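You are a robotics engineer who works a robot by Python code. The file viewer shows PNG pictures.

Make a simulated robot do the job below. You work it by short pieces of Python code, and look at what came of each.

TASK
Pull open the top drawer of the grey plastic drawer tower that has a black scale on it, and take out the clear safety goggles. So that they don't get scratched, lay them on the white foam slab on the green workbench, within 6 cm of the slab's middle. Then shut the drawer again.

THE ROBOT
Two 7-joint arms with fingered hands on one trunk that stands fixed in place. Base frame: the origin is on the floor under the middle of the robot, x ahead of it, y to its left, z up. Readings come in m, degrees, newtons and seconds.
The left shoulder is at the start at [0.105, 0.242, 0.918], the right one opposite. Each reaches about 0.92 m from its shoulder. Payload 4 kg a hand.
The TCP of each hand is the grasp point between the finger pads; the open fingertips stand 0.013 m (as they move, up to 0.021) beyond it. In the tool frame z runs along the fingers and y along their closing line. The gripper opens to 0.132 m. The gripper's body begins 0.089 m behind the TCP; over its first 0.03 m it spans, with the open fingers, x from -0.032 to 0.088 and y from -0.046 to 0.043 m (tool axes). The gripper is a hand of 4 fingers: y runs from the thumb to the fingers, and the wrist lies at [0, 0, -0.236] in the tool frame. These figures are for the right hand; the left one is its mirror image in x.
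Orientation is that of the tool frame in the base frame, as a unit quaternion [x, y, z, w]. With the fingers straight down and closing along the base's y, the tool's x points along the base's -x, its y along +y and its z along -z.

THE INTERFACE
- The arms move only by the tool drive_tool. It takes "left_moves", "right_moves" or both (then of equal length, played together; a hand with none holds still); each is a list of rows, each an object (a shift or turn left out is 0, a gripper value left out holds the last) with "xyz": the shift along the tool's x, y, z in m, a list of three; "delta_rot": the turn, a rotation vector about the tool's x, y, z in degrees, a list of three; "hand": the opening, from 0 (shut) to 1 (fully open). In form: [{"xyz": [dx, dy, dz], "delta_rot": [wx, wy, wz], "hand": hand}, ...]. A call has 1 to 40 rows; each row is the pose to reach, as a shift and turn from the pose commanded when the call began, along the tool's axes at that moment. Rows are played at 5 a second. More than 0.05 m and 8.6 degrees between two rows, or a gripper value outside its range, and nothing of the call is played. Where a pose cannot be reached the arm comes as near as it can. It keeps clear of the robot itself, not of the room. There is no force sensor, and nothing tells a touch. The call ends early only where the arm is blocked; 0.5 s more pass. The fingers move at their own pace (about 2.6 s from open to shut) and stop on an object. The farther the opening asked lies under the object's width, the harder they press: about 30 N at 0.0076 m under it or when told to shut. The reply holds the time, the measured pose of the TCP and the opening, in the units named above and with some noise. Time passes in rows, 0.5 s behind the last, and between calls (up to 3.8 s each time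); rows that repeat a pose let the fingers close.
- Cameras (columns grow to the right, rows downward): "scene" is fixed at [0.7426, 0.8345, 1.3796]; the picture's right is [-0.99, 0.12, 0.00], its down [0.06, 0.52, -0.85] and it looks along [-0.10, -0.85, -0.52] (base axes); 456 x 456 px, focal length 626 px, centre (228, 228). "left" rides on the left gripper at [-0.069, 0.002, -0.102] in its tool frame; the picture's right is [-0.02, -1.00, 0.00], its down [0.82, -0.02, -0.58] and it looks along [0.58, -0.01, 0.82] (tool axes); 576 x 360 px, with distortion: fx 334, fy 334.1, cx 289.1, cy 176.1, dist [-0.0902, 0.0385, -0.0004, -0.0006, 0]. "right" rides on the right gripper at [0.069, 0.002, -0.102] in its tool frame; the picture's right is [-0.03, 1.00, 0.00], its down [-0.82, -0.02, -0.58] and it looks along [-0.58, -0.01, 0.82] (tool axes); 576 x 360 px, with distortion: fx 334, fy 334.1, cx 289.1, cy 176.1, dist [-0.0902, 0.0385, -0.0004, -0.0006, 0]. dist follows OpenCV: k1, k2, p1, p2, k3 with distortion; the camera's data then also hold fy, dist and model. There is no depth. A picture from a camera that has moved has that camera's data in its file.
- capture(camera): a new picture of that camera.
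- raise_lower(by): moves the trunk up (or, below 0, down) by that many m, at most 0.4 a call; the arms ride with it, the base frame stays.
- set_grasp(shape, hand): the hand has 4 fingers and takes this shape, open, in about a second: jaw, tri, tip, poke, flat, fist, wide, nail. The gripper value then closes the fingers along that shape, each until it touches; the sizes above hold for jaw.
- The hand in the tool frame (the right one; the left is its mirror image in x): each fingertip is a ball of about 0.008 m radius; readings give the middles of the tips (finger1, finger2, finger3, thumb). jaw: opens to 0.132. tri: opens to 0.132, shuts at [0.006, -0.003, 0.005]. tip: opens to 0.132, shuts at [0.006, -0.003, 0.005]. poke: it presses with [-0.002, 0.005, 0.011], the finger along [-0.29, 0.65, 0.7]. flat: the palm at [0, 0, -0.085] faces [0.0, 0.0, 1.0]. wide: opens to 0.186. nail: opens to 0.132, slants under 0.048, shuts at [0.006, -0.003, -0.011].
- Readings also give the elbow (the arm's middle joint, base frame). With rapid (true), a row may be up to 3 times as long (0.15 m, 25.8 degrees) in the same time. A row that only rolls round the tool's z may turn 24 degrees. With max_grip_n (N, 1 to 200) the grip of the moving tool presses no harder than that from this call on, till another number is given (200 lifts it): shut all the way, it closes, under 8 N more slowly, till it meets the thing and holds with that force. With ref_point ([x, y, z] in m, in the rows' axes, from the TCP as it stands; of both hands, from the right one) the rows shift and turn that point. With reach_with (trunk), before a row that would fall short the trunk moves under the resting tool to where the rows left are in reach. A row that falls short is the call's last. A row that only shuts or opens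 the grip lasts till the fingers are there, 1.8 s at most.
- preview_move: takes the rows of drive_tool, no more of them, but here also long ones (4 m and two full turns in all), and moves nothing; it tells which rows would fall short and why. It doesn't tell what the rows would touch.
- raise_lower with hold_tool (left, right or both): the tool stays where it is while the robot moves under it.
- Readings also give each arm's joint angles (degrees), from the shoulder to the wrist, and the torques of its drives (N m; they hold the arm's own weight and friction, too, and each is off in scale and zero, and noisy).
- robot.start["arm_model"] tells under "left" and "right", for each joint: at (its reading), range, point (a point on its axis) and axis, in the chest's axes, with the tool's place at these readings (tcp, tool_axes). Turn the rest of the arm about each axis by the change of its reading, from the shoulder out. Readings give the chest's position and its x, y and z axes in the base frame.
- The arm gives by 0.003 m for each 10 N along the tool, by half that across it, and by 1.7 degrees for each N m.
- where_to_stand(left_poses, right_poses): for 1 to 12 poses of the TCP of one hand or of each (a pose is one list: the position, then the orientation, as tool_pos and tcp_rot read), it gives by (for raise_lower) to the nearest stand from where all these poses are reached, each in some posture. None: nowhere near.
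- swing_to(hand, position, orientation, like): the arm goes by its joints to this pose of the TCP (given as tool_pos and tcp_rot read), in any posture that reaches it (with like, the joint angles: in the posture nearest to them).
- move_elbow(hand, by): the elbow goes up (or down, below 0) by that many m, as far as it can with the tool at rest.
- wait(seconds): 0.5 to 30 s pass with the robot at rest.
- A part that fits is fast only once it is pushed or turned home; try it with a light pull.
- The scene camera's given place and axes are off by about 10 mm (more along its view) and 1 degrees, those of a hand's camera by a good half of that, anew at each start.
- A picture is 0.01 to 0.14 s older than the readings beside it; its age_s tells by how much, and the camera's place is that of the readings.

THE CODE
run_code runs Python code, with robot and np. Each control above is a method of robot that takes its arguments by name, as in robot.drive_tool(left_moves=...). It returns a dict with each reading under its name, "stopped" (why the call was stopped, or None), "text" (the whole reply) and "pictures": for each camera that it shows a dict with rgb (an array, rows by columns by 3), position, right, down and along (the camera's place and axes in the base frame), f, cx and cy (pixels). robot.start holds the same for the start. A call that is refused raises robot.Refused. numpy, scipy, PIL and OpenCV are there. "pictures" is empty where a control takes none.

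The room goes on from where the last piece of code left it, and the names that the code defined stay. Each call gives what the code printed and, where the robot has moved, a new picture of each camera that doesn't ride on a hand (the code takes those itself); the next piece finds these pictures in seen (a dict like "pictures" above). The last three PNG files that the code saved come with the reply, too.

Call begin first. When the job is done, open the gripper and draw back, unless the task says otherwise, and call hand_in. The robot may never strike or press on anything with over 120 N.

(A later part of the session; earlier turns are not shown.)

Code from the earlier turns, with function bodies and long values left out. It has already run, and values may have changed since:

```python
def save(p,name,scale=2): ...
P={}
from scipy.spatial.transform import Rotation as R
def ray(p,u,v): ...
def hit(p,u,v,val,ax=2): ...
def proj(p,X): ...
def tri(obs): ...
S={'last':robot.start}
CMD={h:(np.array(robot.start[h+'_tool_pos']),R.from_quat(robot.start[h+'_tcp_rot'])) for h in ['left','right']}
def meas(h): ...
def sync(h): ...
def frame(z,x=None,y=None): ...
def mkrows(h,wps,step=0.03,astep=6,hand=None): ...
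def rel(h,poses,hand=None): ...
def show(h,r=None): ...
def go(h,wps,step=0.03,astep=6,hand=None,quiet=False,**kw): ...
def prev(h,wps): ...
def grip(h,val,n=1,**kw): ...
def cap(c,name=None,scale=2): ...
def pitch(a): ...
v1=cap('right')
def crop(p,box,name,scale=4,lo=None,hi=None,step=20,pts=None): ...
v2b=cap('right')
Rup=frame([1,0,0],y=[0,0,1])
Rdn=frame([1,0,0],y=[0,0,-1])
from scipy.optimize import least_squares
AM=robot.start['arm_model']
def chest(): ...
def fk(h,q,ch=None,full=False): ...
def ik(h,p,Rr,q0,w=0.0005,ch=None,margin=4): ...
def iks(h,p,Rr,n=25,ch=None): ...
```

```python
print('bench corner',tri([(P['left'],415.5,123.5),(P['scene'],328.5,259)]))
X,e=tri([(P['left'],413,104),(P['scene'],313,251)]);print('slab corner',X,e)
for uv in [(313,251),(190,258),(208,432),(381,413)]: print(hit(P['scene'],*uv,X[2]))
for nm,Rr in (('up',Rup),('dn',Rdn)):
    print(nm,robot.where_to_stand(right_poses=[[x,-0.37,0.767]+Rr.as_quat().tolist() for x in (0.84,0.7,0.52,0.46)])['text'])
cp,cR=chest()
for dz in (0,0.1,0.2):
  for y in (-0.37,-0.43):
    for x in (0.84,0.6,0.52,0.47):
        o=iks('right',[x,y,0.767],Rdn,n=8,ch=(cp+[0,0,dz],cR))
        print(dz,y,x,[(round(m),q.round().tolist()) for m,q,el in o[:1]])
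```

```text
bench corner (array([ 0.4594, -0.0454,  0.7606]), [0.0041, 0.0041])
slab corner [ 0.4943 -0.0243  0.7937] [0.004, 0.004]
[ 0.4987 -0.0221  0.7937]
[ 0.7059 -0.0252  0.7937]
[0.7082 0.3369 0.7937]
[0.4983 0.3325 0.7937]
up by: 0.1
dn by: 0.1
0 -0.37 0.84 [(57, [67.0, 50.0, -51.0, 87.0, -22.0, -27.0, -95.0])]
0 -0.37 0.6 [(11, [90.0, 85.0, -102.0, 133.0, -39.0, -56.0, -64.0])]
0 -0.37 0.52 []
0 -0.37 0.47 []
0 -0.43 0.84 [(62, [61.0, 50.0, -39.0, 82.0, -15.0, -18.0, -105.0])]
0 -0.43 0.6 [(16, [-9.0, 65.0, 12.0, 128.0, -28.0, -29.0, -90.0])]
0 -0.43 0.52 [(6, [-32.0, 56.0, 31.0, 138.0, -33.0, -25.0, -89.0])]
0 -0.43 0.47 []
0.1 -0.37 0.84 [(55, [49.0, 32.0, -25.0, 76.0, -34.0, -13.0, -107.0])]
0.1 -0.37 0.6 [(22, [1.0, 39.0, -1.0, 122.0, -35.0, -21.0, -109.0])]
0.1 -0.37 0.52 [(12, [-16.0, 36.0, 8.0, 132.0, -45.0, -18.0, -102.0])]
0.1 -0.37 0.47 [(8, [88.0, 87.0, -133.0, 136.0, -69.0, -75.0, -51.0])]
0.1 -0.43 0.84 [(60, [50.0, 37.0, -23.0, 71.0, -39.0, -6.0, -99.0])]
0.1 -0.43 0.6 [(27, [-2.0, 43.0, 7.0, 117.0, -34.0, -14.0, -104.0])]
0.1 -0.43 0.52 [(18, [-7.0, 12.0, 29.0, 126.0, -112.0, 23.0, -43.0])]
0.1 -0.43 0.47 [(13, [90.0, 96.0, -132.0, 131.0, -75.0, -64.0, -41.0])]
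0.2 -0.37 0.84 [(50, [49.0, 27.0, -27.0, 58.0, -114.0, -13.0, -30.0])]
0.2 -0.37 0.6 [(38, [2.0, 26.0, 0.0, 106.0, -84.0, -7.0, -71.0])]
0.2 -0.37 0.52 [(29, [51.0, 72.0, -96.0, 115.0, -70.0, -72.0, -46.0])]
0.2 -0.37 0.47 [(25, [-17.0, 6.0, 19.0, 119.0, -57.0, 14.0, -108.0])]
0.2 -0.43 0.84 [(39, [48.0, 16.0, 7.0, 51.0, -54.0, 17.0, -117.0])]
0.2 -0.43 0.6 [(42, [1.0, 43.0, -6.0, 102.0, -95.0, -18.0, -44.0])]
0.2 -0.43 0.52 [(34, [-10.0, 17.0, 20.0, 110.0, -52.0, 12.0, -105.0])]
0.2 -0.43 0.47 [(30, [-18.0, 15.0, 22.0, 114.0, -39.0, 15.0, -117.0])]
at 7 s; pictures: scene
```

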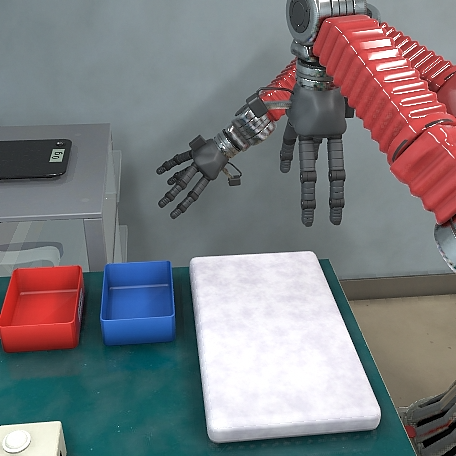

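```python
go('right',[([0.64,-0.39,0.74],None)])
r=robot.raise_lower(by=0.15);S['last']=r;print(r['text']);sync('left');sync('right')
for nm,Rr in (('up',Rup),('dn',Rdn)):
    for x in (0.84,0.65,0.48):
        print(nm,x)
        for m,q,el in iks('right',[x,-0.38,0.767],Rr,n=14)[:5]: print('  ',round(m),q.round(),el.round(2))
```

```text
right t 7.6 pos [0.6407, -0.3888, 0.7453] rot [-0.003, 0.905, 0.002, 0.426] w 0.1319 
  q [-30.8, 103.9, 41.1, 122.2, -133.6, 45.2, 155.6] tq [15.16, 9.73, 6.23, -1.15, -0.44, -0.34, 0.09] elbow [0.2015, -0.5827, 0.9713] stopped None
  err [0.0007 0.0012 0.0053] 0.59
time_s: 9.9
left_tool_pos: [0.5381, 0.0872, 1.116]
left_tcp_rot: [0.0, 1.0, -0.001, 0.0]
left_grip_width: 0.1319
left_shape: jaw
left_fingertips: [[-0.0181, 0.0737, 0.005], [0.0184, 0.0742, 0.0058], [0.0178, -0.0743, 0.0051], [-0.0181, -0.075, 0.0053]]
left_joint angles: [121.0, 19.6, -75.9, 75.8, -73.5, 115.1, -27.5]
left_joint torques: [22.32, -3.59, 5.12, -1.33, -0.08, 0.54, -0.37]
left_elbow: [0.3736, 0.334, 1.2095]
right_tool_pos: [0.6424, -0.3904, 0.8918]
right_tcp_rot: [-0.002, 0.907, 0.0, 0.421]
right_grip_width: 0.1319
right_shape: jaw
right_fingertips: [[0.0172, 0.0741, 0.0053], [-0.0188, 0.0739, 0.0051], [-0.0181, -0.0743, 0.005], [0.018, -0.0737, 0.0054]]
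right_joint angles: [-44.3, 112.7, 40.7, 113.1, -131.6, 39.4, 158.3]
right_joint torques: [18.7, 7.91, 6.42, -1.4, -0.46, -0.33, 0.02]
right_elbow: [0.1962, -0.5604, 1.1483]
trunk travel left (down, up): [-0.3, 0.455]
chest position: [0.0422, 0.0003, 1.0737]
chest axes: [[0.9879, 0.0, -0.155], [0.0, 1.0, 0.0001], [0.155, -0.0001, 0.9879]]
up 0.84
   39 [  77.   37. -108.   52.  123.   38.  -23.] [ 0.34 -0.43  0.95]
   37 [  44.   14.   -1.   52.  116.   -8. -104.] [ 0.28 -0.33  0.81]
   36 [ 44.  13.   1.  52. -68.   9.  78.] [ 0.28 -0.32  0.81]
   23 [  48.   27.  -31.   52. -110.  -10.  149.] [ 0.28 -0.39  0.84]
   22 [ 67.  37. -85.  52. -68. -31. 150.] [ 0.32 -0.43  0.92]
up 0.65
   44 [ 27.  58. -48. 100. -60. -37. 119.] [ 0.14 -0.53  0.88]
   32 [  10.    9.   15.  100. -126.   18.  135.] [ 0.1  -0.3   0.72]
   25 [   9.   13.   10.  100. -133.   14.  147.] [ 0.09 -0.33  0.73]
   22 [  84.   60. -125.  100.  130.   63.  -38.] [ 0.25 -0.54  1.  ]
   22 [  84.   60. -125.  100.  -50.  -63.  142.] [ 0.25 -0.54  1.  ]
up 0.48
   21 [ 28.  79. -77. 123. -68. -66. 131.] [ 0.1  -0.58  0.98]
   21 [-25.  40.   1. 123. -75. -21. 110.] [-0.06 -0.47  0.83]
   21 [ -20.   13.   17.  123. -115.    9.  135.] [-0.08 -0.33  0.76]
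   16 [  76.   76. -131.  123.  -64.  -76.  136.] [ 0.15 -0.58  1.01]
   11 [  80.   75. -136.  123.  116.   78.  -44.] [ 0.16 -0.58  1.02]
dn 0.84
   50 [ 54.  33. -51.  52. -87. -18. -36.] [ 0.29 -0.41  0.87]
   50 [ 57.  35. -60.  52. -82. -22. -35.] [ 0.3  -0.42  0.88]
   40 [  44.   17.   -6.   52.  -45.    6. -117.] [ 0.28 -0.34  0.81]
   38 [  44.   15.   -2.   52.  -60.    8. -106.] [ 0.28 -0.33  0.81]
   31 [ 45.   8.  13.  52. -86.  15. -95.] [ 0.29 -0.3   0.81]
dn 0.65
   44 [ 37.  61. -62. 100. -59. -43. -56.] [ 0.16 -0.54  0.91]
   44 [  9.  36. -12. 100. -49. -15. -95.] [ 0.09 -0.45  0.78]
   44 [   8.   30.   -5.  100.  -31.  -11. -119.] [ 0.09 -0.42  0.76]
   41 [  70.   63. -106.  100.  -54.  -57.  -44.] [ 0.22 -0.54  0.97]
   29 [   8.   26.   -1.  100.  -11.   -9. -143.] [ 0.09 -0.4   0.75]
dn 0.48
   21 [ 41.  79. -91. 123. -67. -68. -48.] [ 0.11 -0.58  0.99]
   21 [  56.   78. -108.  123.  -66.  -71.  -47.] [ 0.13 -0.58  1.  ]
   21 [  71.   77. -125.  123.  -65.  -75.  -45.] [ 0.15 -0.58  1.01]
   21 [-24.  27.   9. 123. -58.  -7. -94.] [-0.08 -0.41  0.79]
   21 [ -17.    5.   22.  123. -106.   18.  -59.] [-0.07 -0.28  0.74]
at 10 s; pictures: scene
```

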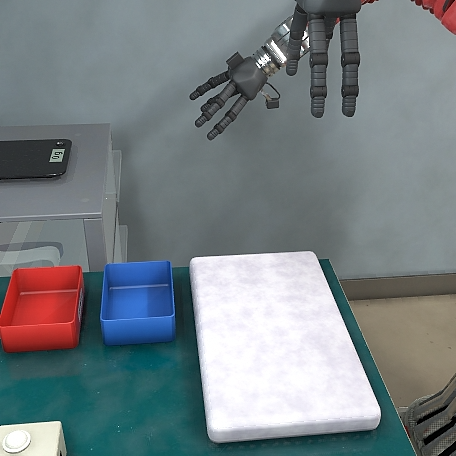

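```python
def swing(h,p,Rr,like=None):
    kw={} if like is None else {'like':list(map(float,like))}
    r=robot.swing_to(hand=h,position=list(map(float,p)),orientation=Rr.as_quat().tolist(),**kw);S['last']=r;sync(h);show(h);return r
swing('right',[0.60,-0.39,0.86],Rdn,[37,61,-62,100,-59,-43,-56])
print(S['last']['text'])
r=grip('right',0.3,2);print(r['right_fingertips'])
prev('right',[([0.7,-0.372,0.767],Rdn),([0.835,-0.372,0.767],None),([0.47,-0.372,0.767],None)])
s=cap('scene');crop(s,(120,40,360,240),'a.png',5,0,200)
cap('right','b.png');
```

```text
right t 15.8 pos [0.6003, -0.3912, 0.8593] rot [-0.5, 0.5, -0.498, 0.502] w 0.1319 
  q [33.2, 76.0, -54.9, 119.4, -45.8, -46.1, -63.7] tq [11.77, 13.81, 5.74, 3.11, -0.75, -0.59, 0.06] elbow [0.121, -0.5794, 0.9774] stopped None
time_s: 15.8
left_tool_pos: [0.5372, 0.0877, 1.1192]
left_tcp_rot: [0.0, 1.0, -0.001, 0.0]
left_grip_width: 0.1319
left_shape: jaw
left_fingertips: [[-0.0181, 0.0737, 0.005], [0.0184, 0.0742, 0.0058], [0.0178, -0.0743, 0.0051], [-0.0181, -0.075, 0.0053]]
left_joint angles: [121.4, 19.6, -76.1, 75.4, -73.2, 115.2, -27.7]
left_joint torques: [21.15, -2.93, 3.79, -1.19, -0.15, 0.54, -0.26]
left_elbow: [0.3746, 0.3323, 1.2064]
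right_tool_pos: [0.6003, -0.3912, 0.8593]
right_tcp_rot: [-0.5, 0.5, -0.498, 0.502]
right_grip_width: 0.1319
right_shape: jaw
right_fingertips: [[0.0172, 0.0741, 0.0053], [-0.0188, 0.0739, 0.0051], [-0.0181, -0.0743, 0.005], [0.018, -0.0737, 0.0054]]
right_joint angles: [33.2, 76.0, -54.9, 119.4, -45.8, -46.1, -63.7]
right_joint torques: [11.77, 13.81, 5.74, 3.11, -0.75, -0.59, 0.06]
right_elbow: [0.121, -0.5794, 0.9774]
trunk travel left (down, up): [-0.3, 0.455]
chest position: [0.0406, 0.0013, 1.0732]
chest axes: [[0.9879, 0.0, -0.155], [0.0, 1.0, 0.0001], [0.155, -0.0001, 0.9879]]
right t 18.3 pos [0.6003, -0.3913, 0.8594] rot [-0.5, 0.5, -0.497, 0.502] w 0.0391 
  q [33.1, 76.0, -54.9, 119.4, -45.8, -46.0, -63.6] tq [12.42, 13.54, 5.83, 3.4, -0.66, -0.59, 0.02] elbow [0.121, -0.5794, 0.9774] stopped None
[[0.0177, 0.0271, 0.0051], [-0.0182, 0.028, 0.0046], [-0.0179, -0.027, 0.005], [0.0187, -0.0282, 0.0052]]
every row is in reach
right fingertips at the last pose, as now bent (base frame): [[0.475, -0.389, 0.741], [0.475, -0.353, 0.741], [0.475, -0.353, 0.795], [0.475, -0.389, 0.796]]
at 18 s; pictures: scene, a.png, b.png
```

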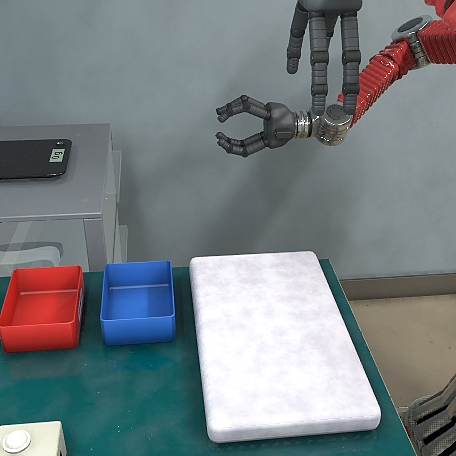

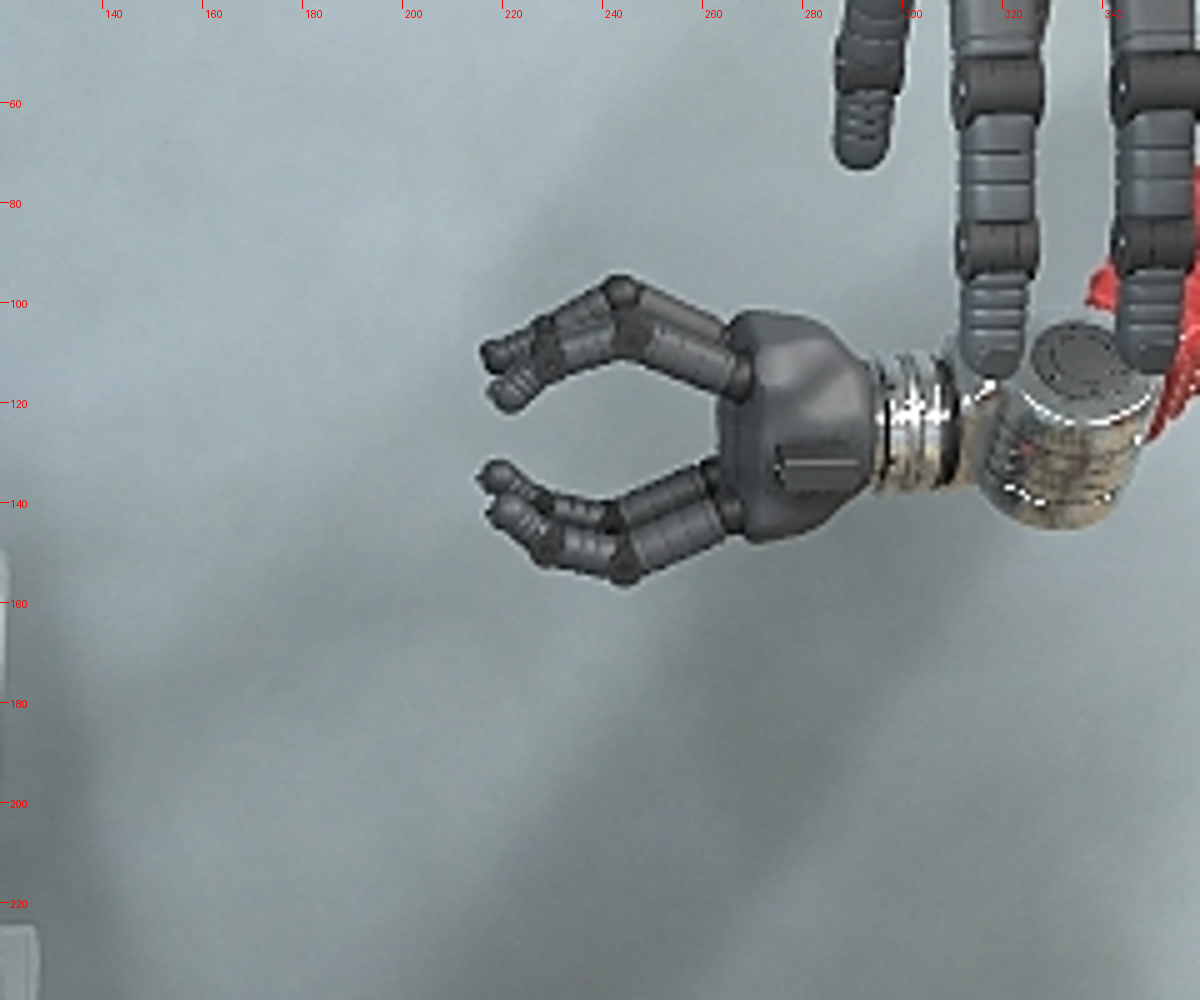

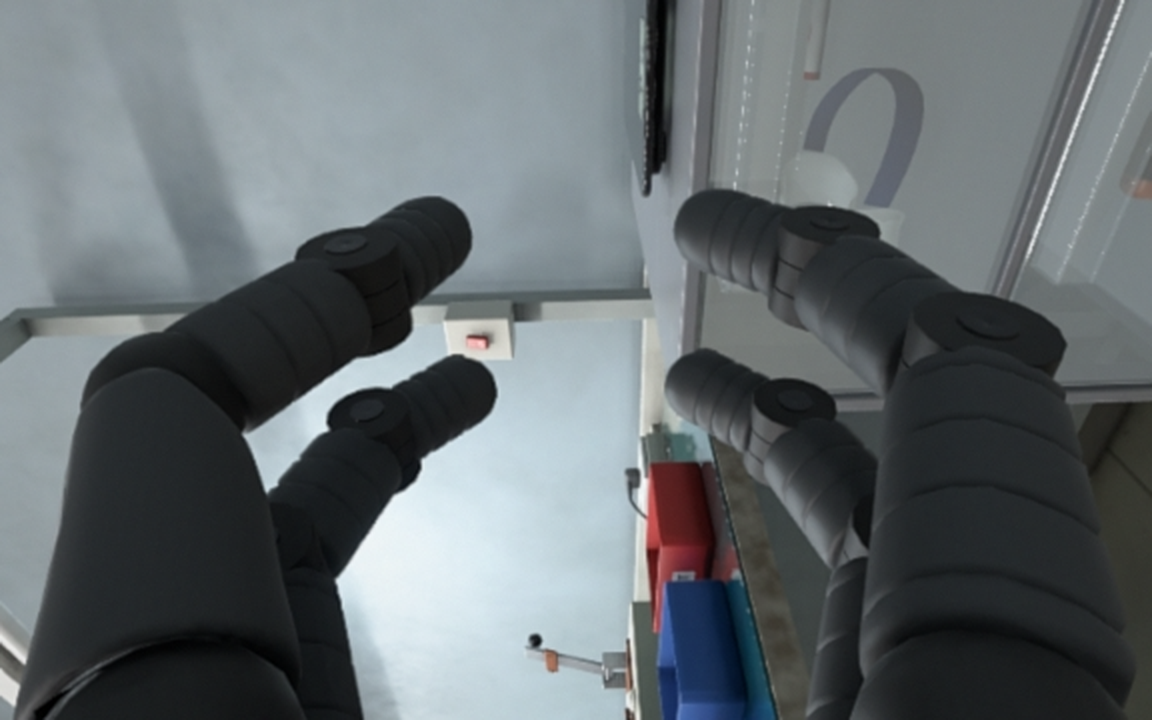

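```python
go('right',[([0.70,-0.47,0.767],Rdn),([0.78,-0.49,0.767],None)],hand=0.5)
grip('right',0.5)
v3=cap('right')
H=[[0.8245,-0.469,0.756],[0.8245,-0.469,0.778],[0.846,-0.469,0.778],[0.8245,-0.275,0.756],[0.8245,-0.275,0.778]]
crop(v3,(0,0,576,360),'a.png',2,0,200,40,pts=H)
u,v=proj(v3,[0.835,-0.469,0.767]).astype(int)
crop(v3,(u-70,v-50,u+70,v+70),'b.png',8)
```

```text
right t 20.6 pos [0.7806, -0.4906, 0.7691] rot [0.499, -0.5, 0.502, -0.5] w 0.0659 
  q [51.2, 49.0, -58.6, 59.5, -95.2, -21.7, -16.2] tq [21.88, 11.25, 5.31, 3.15, -0.14, -1.23, 0.02] elbow [0.2387, -0.4882, 0.8982] stopped None
  err [ 0.0006 -0.0006  0.0021] 0.25
right t 21.4 pos [0.7808, -0.4885, 0.7685] rot [0.499, -0.501, 0.502, -0.499] w 0.0659 
  q [51.0, 49.0, -58.3, 59.7, -94.7, -21.6, -16.9] tq [21.71, 10.23, 5.32, 3.14, -0.1, -1.41, -0.01] elbow [0.2425, -0.4938, 0.897] stopped None
at 21 s; pictures: scene, a.png, b.png
```

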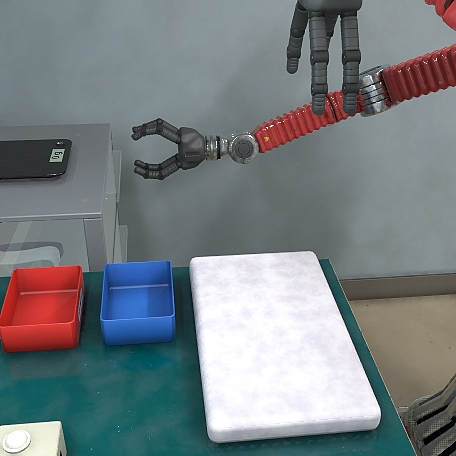

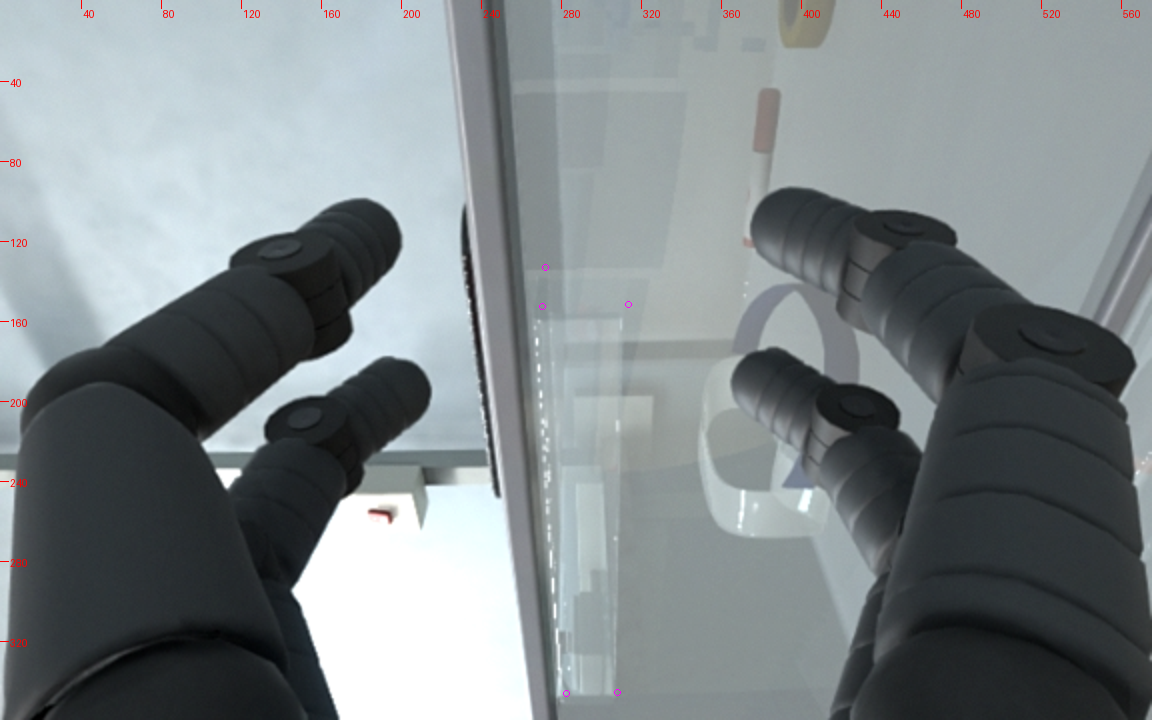

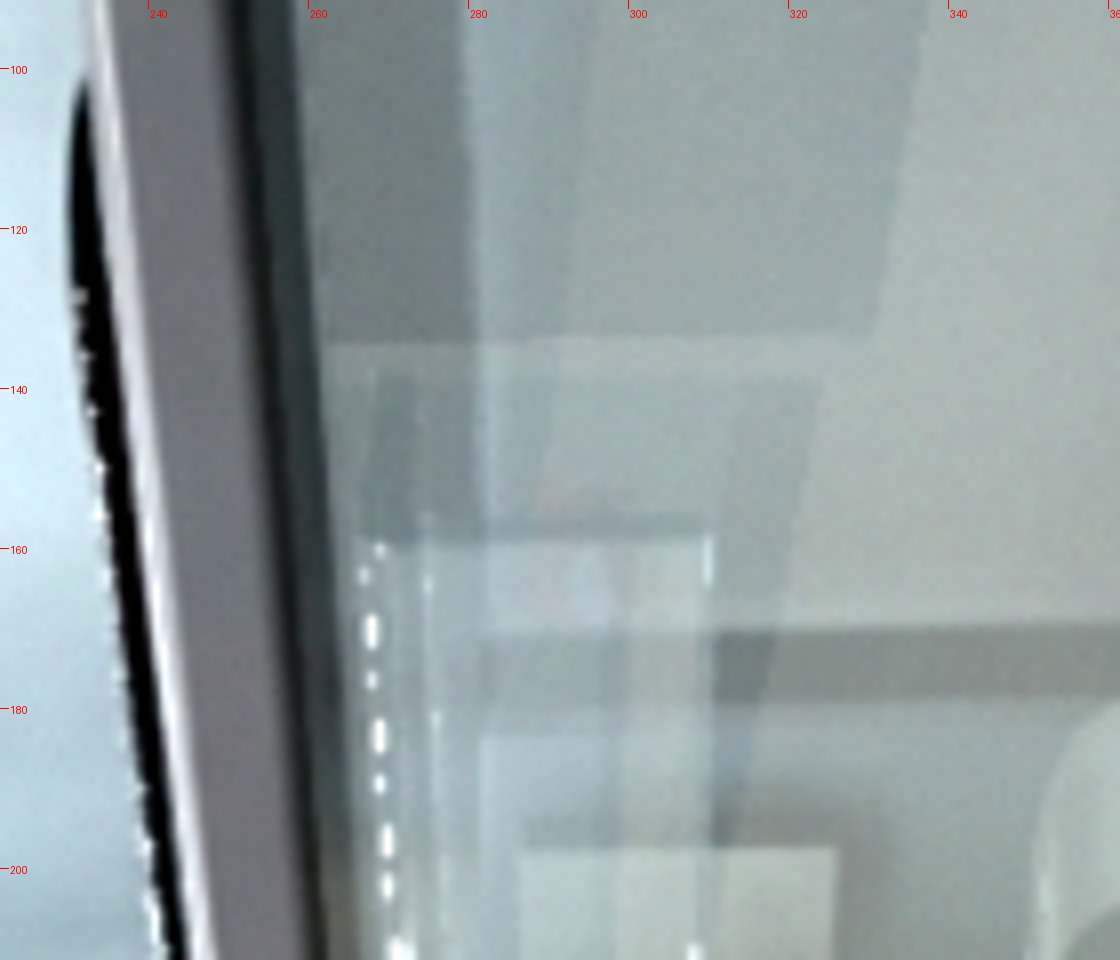

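```python
print(S['last']['right_fingertips'])
pm,Rm=meas('right')
tips3=[pm+Rm.apply(t) for t in S['last']['right_fingertips']]
print([proj(v3,t) for t in tips3])
crop(v3,(150,80,230,230),'a.png',6,0,160,10,pts=tips3);crop(v3,(350,80,430,230),'b.png',6,0,160,10,pts=tips3)
crop(v3,(250,300,340,360),'c.png',10,step=10,pts=H)
```

```text
[[0.0177, 0.0412, 0.0053], [-0.0176, 0.0409, 0.0054], [-0.0187, -0.0411, 0.0046], [0.018, -0.0408, 0.0052]]
[array([403.323 , 116.2474]), array([387.9064, 194.2586]), array([190.8377, 201.161 ]), array([172.5564, 120.4232])]
at 21 s; pictures: a.png, b.png, c.png
```

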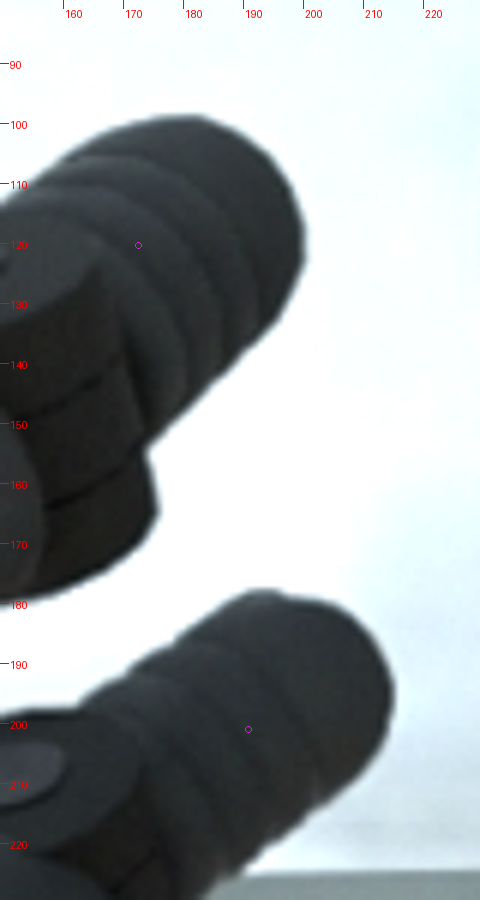

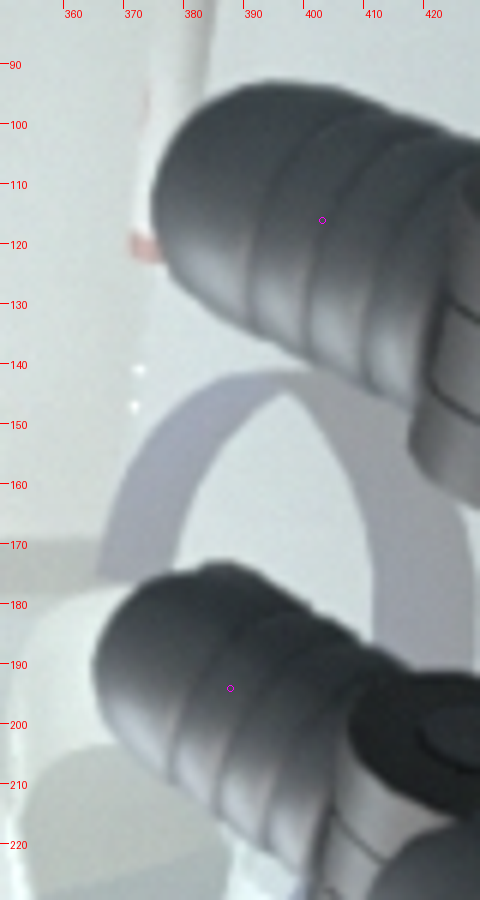

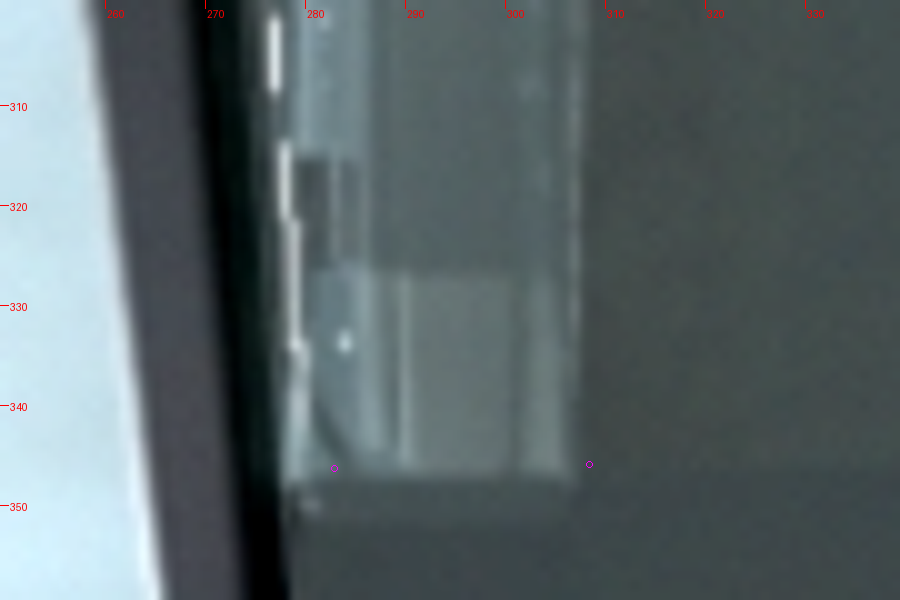

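```python
def corr(p,c):
    M=np.c_[p['right'],p['down'],p['along']]; q=dict(p)
    q['position']=np.array(p['position'])+M@c[:3]; M2=M@R.from_rotvec(c[3:6]).as_matrix()
    q['right'],q['down'],q['along']=M2.T; return q
v0=P['right']
OBS={'FB-':[(v1,203.8,211.5),(v2b,150.5,232),(v3,310.5,158.5),(v0,227.5,315)],
'FT-':[(v1,201,226),(v2b,150,264.5),(v3,266,159.5),(v0,226,326.5)],
'FB+':[(v1,377,208.5),(v2b,431,226),(v3,307,347.5)],
'FT+':[(v1,380,223),(v2b,433,258.5),(v3,278,347.5)],
'rail-':[(v1,164,143),(v2b,53,42),(v0,193,254)],'rail+':[(v1,417,137),(v2b,521,31),(v0,381.5,250.5)],
'bot-':[(v0,229,128.5),(v1,217,12)],'bot+':[(v0,344,126),(v1,357,9)],
'top+':[(v0,414.5,341)],}
del OBS['top+']
tipobs=[(396,114),(383,191),(198,196),(179.5,119.5)]
names=list(OBS)
for wt in (0,0.7):
    X0=np.concatenate([tri(OBS[n])[0] for n in names])
    def f(x):
        c=x[:6];res=[c[:3]/[0.004,0.004,0.007],c[3:]/0.01]
        for i,n in enumerate(names):
            X=x[6+3*i:9+3*i]
            for p,u,v in OBS[n]: res.append((proj(corr(p,c),X)-[u,v])/1.0)
            if n.startswith('bot'): res.append([X[2]/0.01])
        for t,uv in zip(tips3,tipobs): res.append((proj(corr(v3,c),t)-uv)*wt)
        return np.concatenate(res)
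    s=least_squares(f,np.r_[np.zeros(6),X0]);print(wt,s.x[:3],np.degrees(s.x[3:6]),s.cost)
    for i,n in enumerate(names): print(' ',n,s.x[6+3*i:9+3*i])
    print(s.fun.round(1))
CR=s.x[:6].copy()
print(hit(corr(v3,CR),269,137.5,s.x[7],1),hit(corr(v1,CR),205,239,s.x[11]))
```

```text
0 [ 0.0009  0.0021 -0.0062] [0.5648 0.2188 0.3215] 11.682847203529656
  FB- [ 0.821  -0.4674  0.7562]
  FT- [ 0.8204 -0.4675  0.7788]
  FB+ [ 0.8234 -0.2715  0.7567]
  FT+ [ 0.8227 -0.272   0.7799]
  rail- [ 0.8439 -0.5631  0.6012]
  rail+ [ 0.8481 -0.1725  0.6   ]
  bot- [ 0.8519 -0.572  -0.0009]
  bot+ [ 0.856  -0.166  -0.0018]
[ 0.2  0.5 -0.9  1.   0.4  0.6  0.3 -0.5  0.1 -0.2 -0.7 -0.4  0.4 -1.3
 -0.5  0.7  0.2  0.4  0.4  0.1 -0.1 -0.7 -0.7 -0.3  0.5 -0.6 -1.1 -0.2
 -0.   1.3 -0.3  0.5  1.5  0.7 -1.3 -0.3  0.2 -0.1  1.3  0.6  0.7  0.3
  0.1 -0.2 -1.2  0.3  0.9  0.1 -0.7 -0.  -0.1 -1.   0.2  0.8 -0.1 -0.2
 -0.   0.  -0.   0.  -0.   0.  -0.   0. ]
0.7 [-0.0006  0.0037 -0.008 ] [0.8188 0.2603 0.1977] 16.04514393560228
  FB- [ 0.8188 -0.4682  0.7574]
  FT- [ 0.8182 -0.4682  0.78  ]
  FB+ [ 0.8221 -0.2726  0.7574]
  FT+ [ 0.8214 -0.2731  0.7806]
  rail- [ 0.8415 -0.5642  0.6024]
  rail+ [ 0.8469 -0.1732  0.5995]
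  bot- [ 0.848  -0.5736 -0.0009]
  bot+ [ 0.8512 -0.1673 -0.0021]
[-0.2  0.9 -1.1  1.4  0.5  0.3  0.5 -1.1  0.4  0.5 -0.4 -0.7  0.1 -1.1
 -0.3  0.1  0.5  1.1  0.8 -0.2 -0.3 -0.6 -0.7 -0.4  0.6 -0.3 -0.7 -0.4
 -0.   1.1 -0.2  0.9  1.8  0.6 -1.4 -0.7  0.4 -0.1  0.9  0.7  0.7  0.3
  0.1 -0.3 -1.3  0.5  0.7  0.1 -0.6 -0.  -0.1 -1.1  0.2  0.9 -0.1 -0.2
 -0.3  0.6 -0.4 -1.2 -1.5  0.4  0.2 -0.1]
[ 0.8425 -0.4682  0.7799] [ 0.8426 -0.4685  0.78  ]
at 21 s; pictures: none, as the robot has not moved
```

```python
def fine(h,p,Rr=None,n=2,tol=0.001):
    p=np.array(p,float)
    for i in range(n):
        pm,Rm=meas(h)
        if np.linalg.norm(pm-p)<tol and (Rr is None or (Rm.inv()*Rr).magnitude()<0.008): break
        sync(h); go(h,[(p,Rr)],quiet=True)
    sync(h); show(h)
def capR():
    return corr(cap('right'),CR)
Rh=R.from_euler('z',-0.7,degrees=True)*Rdn
sync('right')
go('right',[([0.78,-0.37,0.770],Rh),([0.805,-0.37,0.770],None)],hand=0.38)
fine('right',[0.805,-0.37,0.770],Rh)
H=[[0.8185,-0.468,0.757],[0.8185,-0.468,0.780],[0.8425,-0.468,0.780],[0.822,-0.273,0.757],[0.822,-0.273,0.780],[0.8203,-0.37,0.757],[0.8203,-0.37,0.780]]
v4=capR();crop(v4,(0,0,576,360),'a.png',2,0,200,40,pts=H)
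s=cap('scene');crop(s,(80,110,220,240),'b.png',7,0,200)
```

```text
right t 22.9 pos [0.8013, -0.3731, 0.7698] rot [0.498, -0.503, 0.503, -0.495] w 0.0504 
  q [49.3, 40.0, -53.7, 67.6, -65.3, -24.2, -55.8] tq [23.73, 7.21, 4.88, 5.15, -0.3, -0.86, -0.01] elbow [0.2589, -0.4504, 0.8646] stopped None
  err [-0.0037 -0.0031 -0.0002] 0.25
right t 23.4 pos [0.8047, -0.3706, 0.7693] rot [0.498, -0.503, 0.503, -0.495] w 0.0504 
  q [49.8, 39.2, -53.8, 66.6, -65.6, -24.0, -55.7] tq [24.23, 7.18, 4.96, 4.76, -0.31, -0.73, -0.01] elbow [0.2638, -0.4448, 0.8624] stopped None
at 23 s; pictures: scene, a.png, b.png
```

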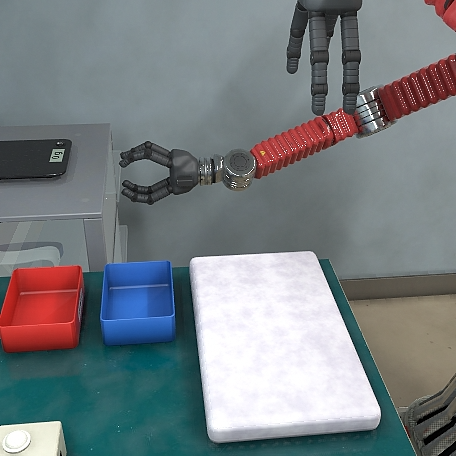

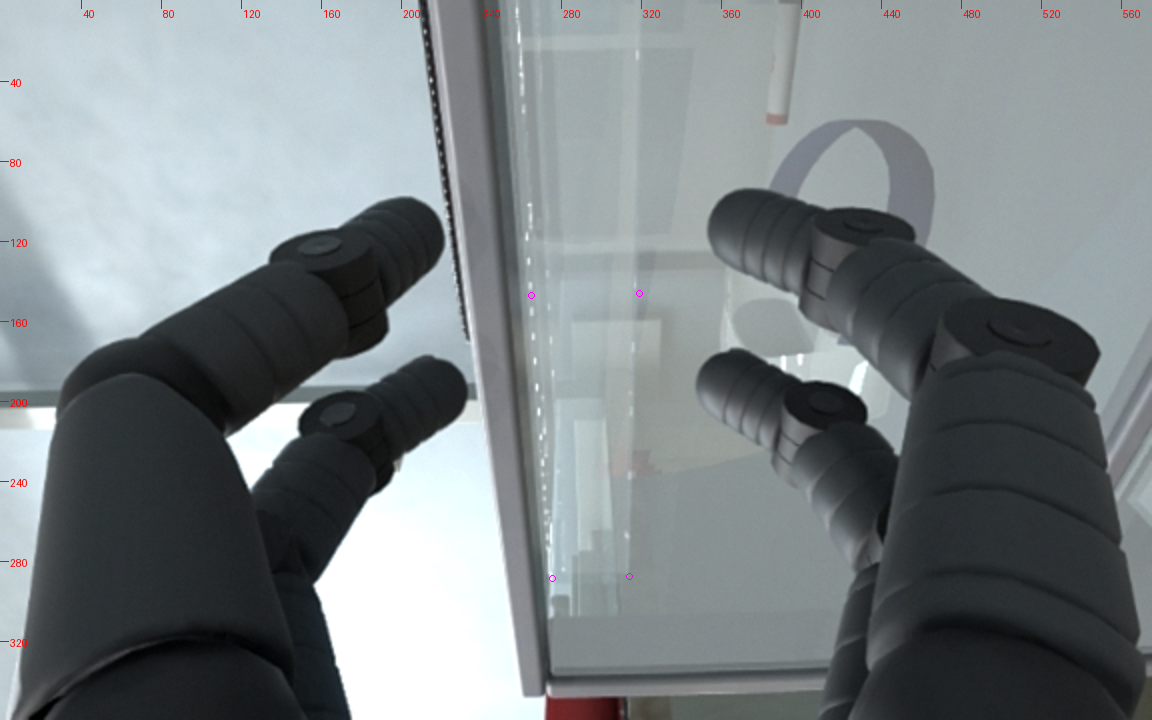

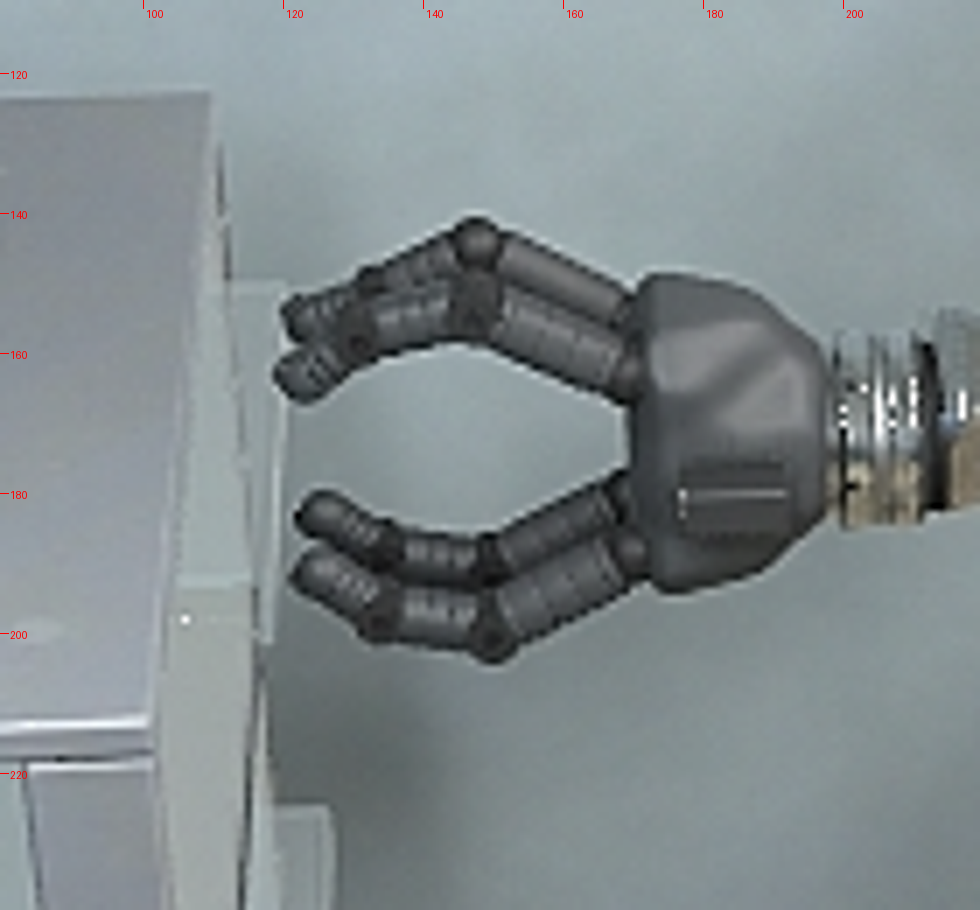

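```python
go('right',[([0.8275,-0.37,0.7705],Rh)],step=0.008)
fine('right',[0.8275,-0.37,0.7705],Rh,n=1)
r=grip('right',0.0,2,max_grip_n=25);print(r['right_fingertips'])
v5=capR();crop(v5,(0,0,576,360),'a.png',2,0,200,40,pts=H)
s=cap('scene');crop(s,(80,110,220,240),'b.png',7,0,200)
```

```text
right t 24.5 pos [0.8295, -0.3676, 0.7692] rot [-0.495, 0.504, -0.502, 0.498] w 0.0504 
  q [53.0, 35.1, -53.7, 58.7, -72.7, -21.4, -49.1] tq [25.68, 5.86, 4.71, 4.68, -0.33, -0.78, 0.02] elbow [0.2835, -0.4247, 0.864] stopped None
  err [ 0.002   0.0024 -0.0013] 0.3
right t 25.1 pos [0.828, -0.3708, 0.7715] rot [0.497, -0.501, 0.505, -0.497] w 0.0504 
  q [52.8, 35.5, -53.6, 59.1, -73.5, -21.6, -48.8] tq [25.85, 6.19, 4.63, 4.57, -0.38, -0.9, 0.04] elbow [0.2827, -0.4278, 0.8658] stopped None
right t 27.6 pos [0.8298, -0.3689, 0.7761] rot [0.488, -0.494, 0.511, -0.506] w 0.015 
  q [52.9, 35.2, -53.6, 58.4, -77.8, -22.5, -44.4] tq [17.82, 4.65, 2.55, 5.56, -0.14, 0.91, 0.02] elbow [0.2827, -0.425, 0.8671] stopped None
[[0.0187, 0.0078, 0.0013], [-0.0176, 0.0068, 0.0027], [-0.0185, -0.0084, 0.0006], [0.018, -0.0087, 0.0027]]
at 28 s; pictures: scene, a.png, b.png
```

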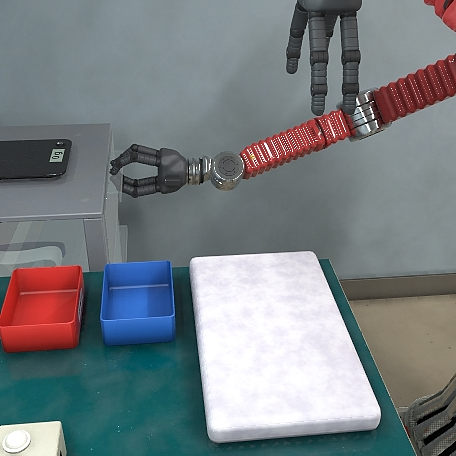

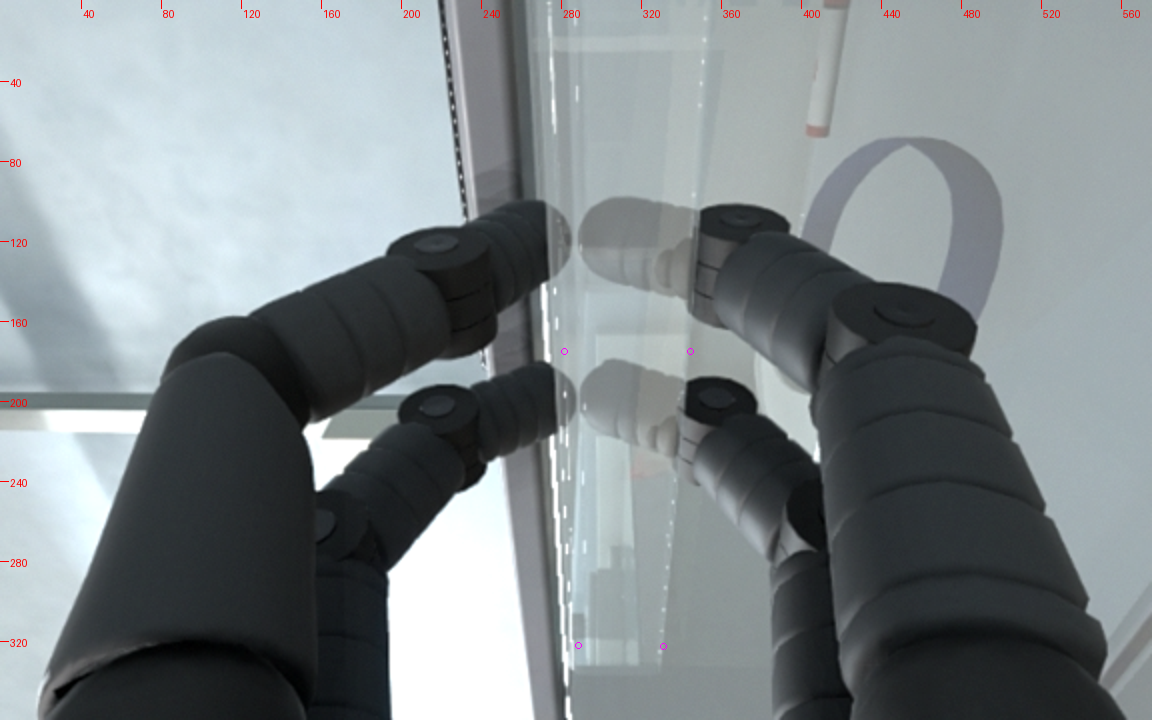

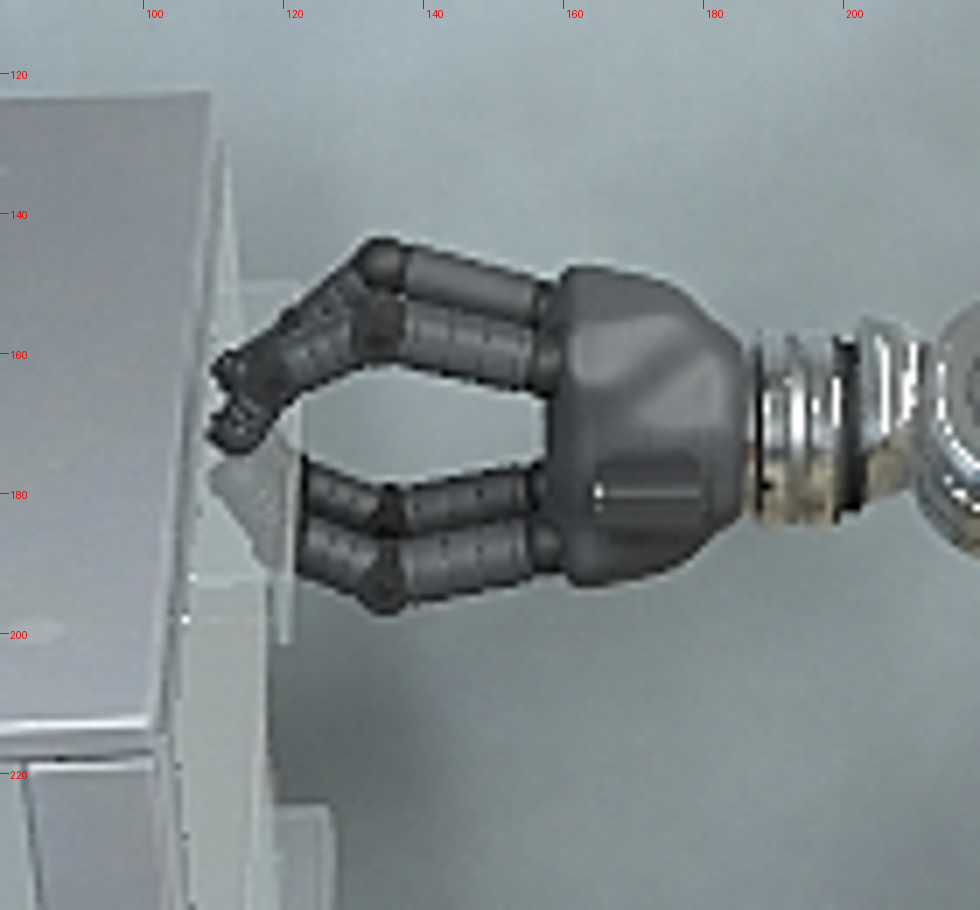

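```python
p0=CMD['right'][0].copy()
go('right',[(p0+[-0.005,0.001,0.0045],None),(p0+[-0.08,0.002,0.0045],None)],step=0.008)
print(S['last']['right_fingertips'])
v6=capR();crop(v6,(0,0,576,360),'a.png',2,0,200,40)
```

```text
right t 30.1 pos [0.7499, -0.3699, 0.7778] rot [0.489, -0.494, 0.511, -0.506] w 0.0137 
  q [43.0, 47.0, -53.7, 81.3, -62.0, -31.2, -58.6] tq [17.04, 7.36, 4.06, 6.81, -0.46, 0.62, 0.07] elbow [0.2194, -0.4843, 0.8655] stopped None
  err [ 0.0019 -0.0011  0.0018] 1.74
[[0.0187, 0.0078, 0.0013], [-0.0176, 0.0068, 0.0027], [-0.018, -0.0083, 0.0027], [0.0182, -0.0079, 0.0009]]
at 30 s; pictures: scene, a.png
```

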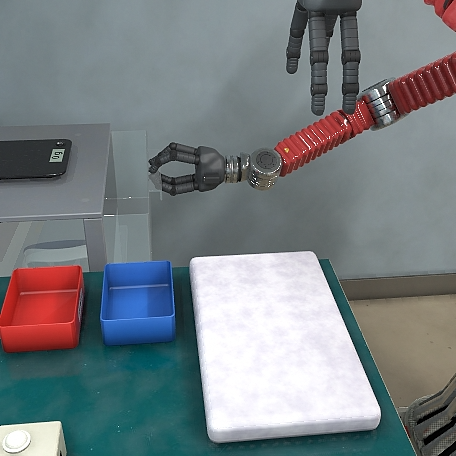

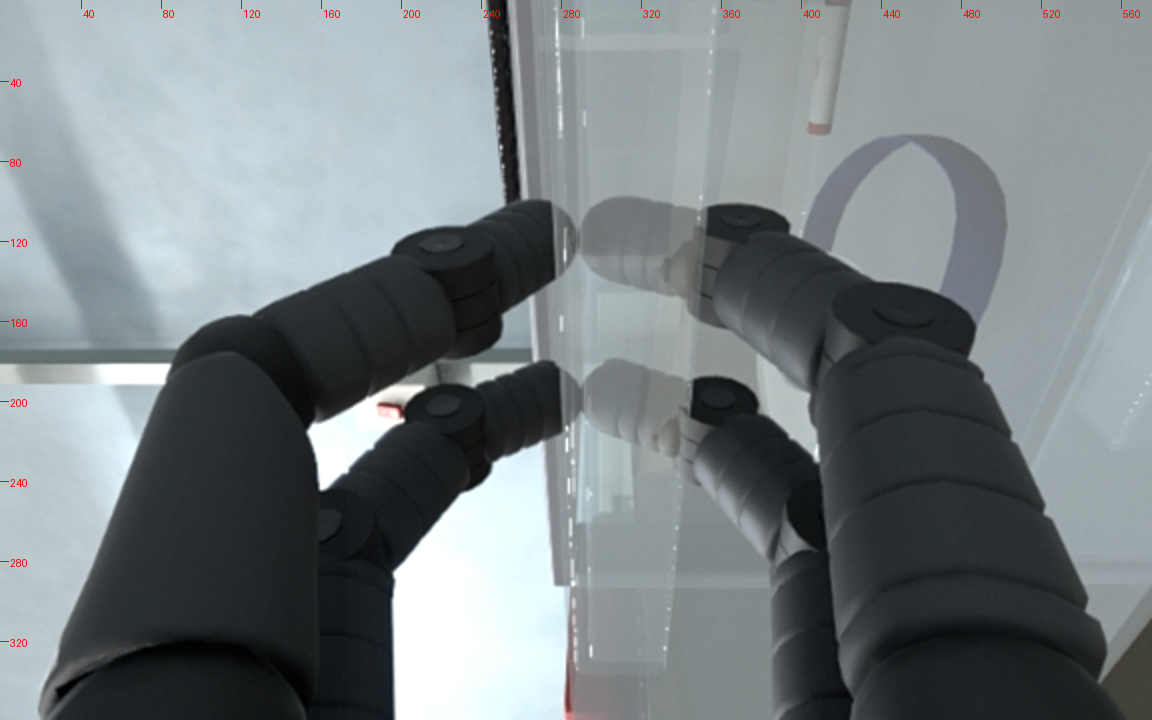

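```python
go('right',[(p0+[-0.09,0.002,0.008],None),(p0+[-0.16,0.003,0.008],None)],step=0.012)
go('right',[(p0+[-0.24,0.003,0.008],None)],step=0.012)
print(S['last']['right_fingertips'])
v6=capR();crop(v6,(0,0,576,360),'a.png',2,0,200,40)
s=cap('scene');crop(s,(0,100,330,300),'b.png',4,0,220)
```

```text
right t 31.9 pos [0.6701, -0.3693, 0.7785] rot [0.49, -0.495, 0.51, -0.504] w 0.0134 
  q [33.6, 56.6, -53.3, 98.1, -58.6, -39.9, -61.3] tq [18.29, 8.4, 5.62, 10.57, -1.33, 0.52, 0.05] elbow [0.1688, -0.523, 0.8842] stopped None
  err [ 0.0021 -0.0015 -0.001 ] 1.44
right t 33.6 pos [0.5884, -0.3697, 0.7776] rot [0.491, -0.494, 0.509, -0.505] w 0.0133 
  q [24.9, 66.1, -55.1, 111.5, -61.0, -49.7, -58.4] tq [14.99, 11.5, 5.77, 8.45, -1.2, -0.18, -0.02] elbow [0.1238, -0.556, 0.9165] stopped None
  err [ 0.0004 -0.0019 -0.0019] 1.47
[[0.0187, 0.0078, 0.0013], [-0.0176, 0.0068, 0.0027], [-0.0177, -0.0064, 0.0006], [0.0189, -0.0072, 0.0009]]
at 34 s; pictures: scene, a.png, b.png
```

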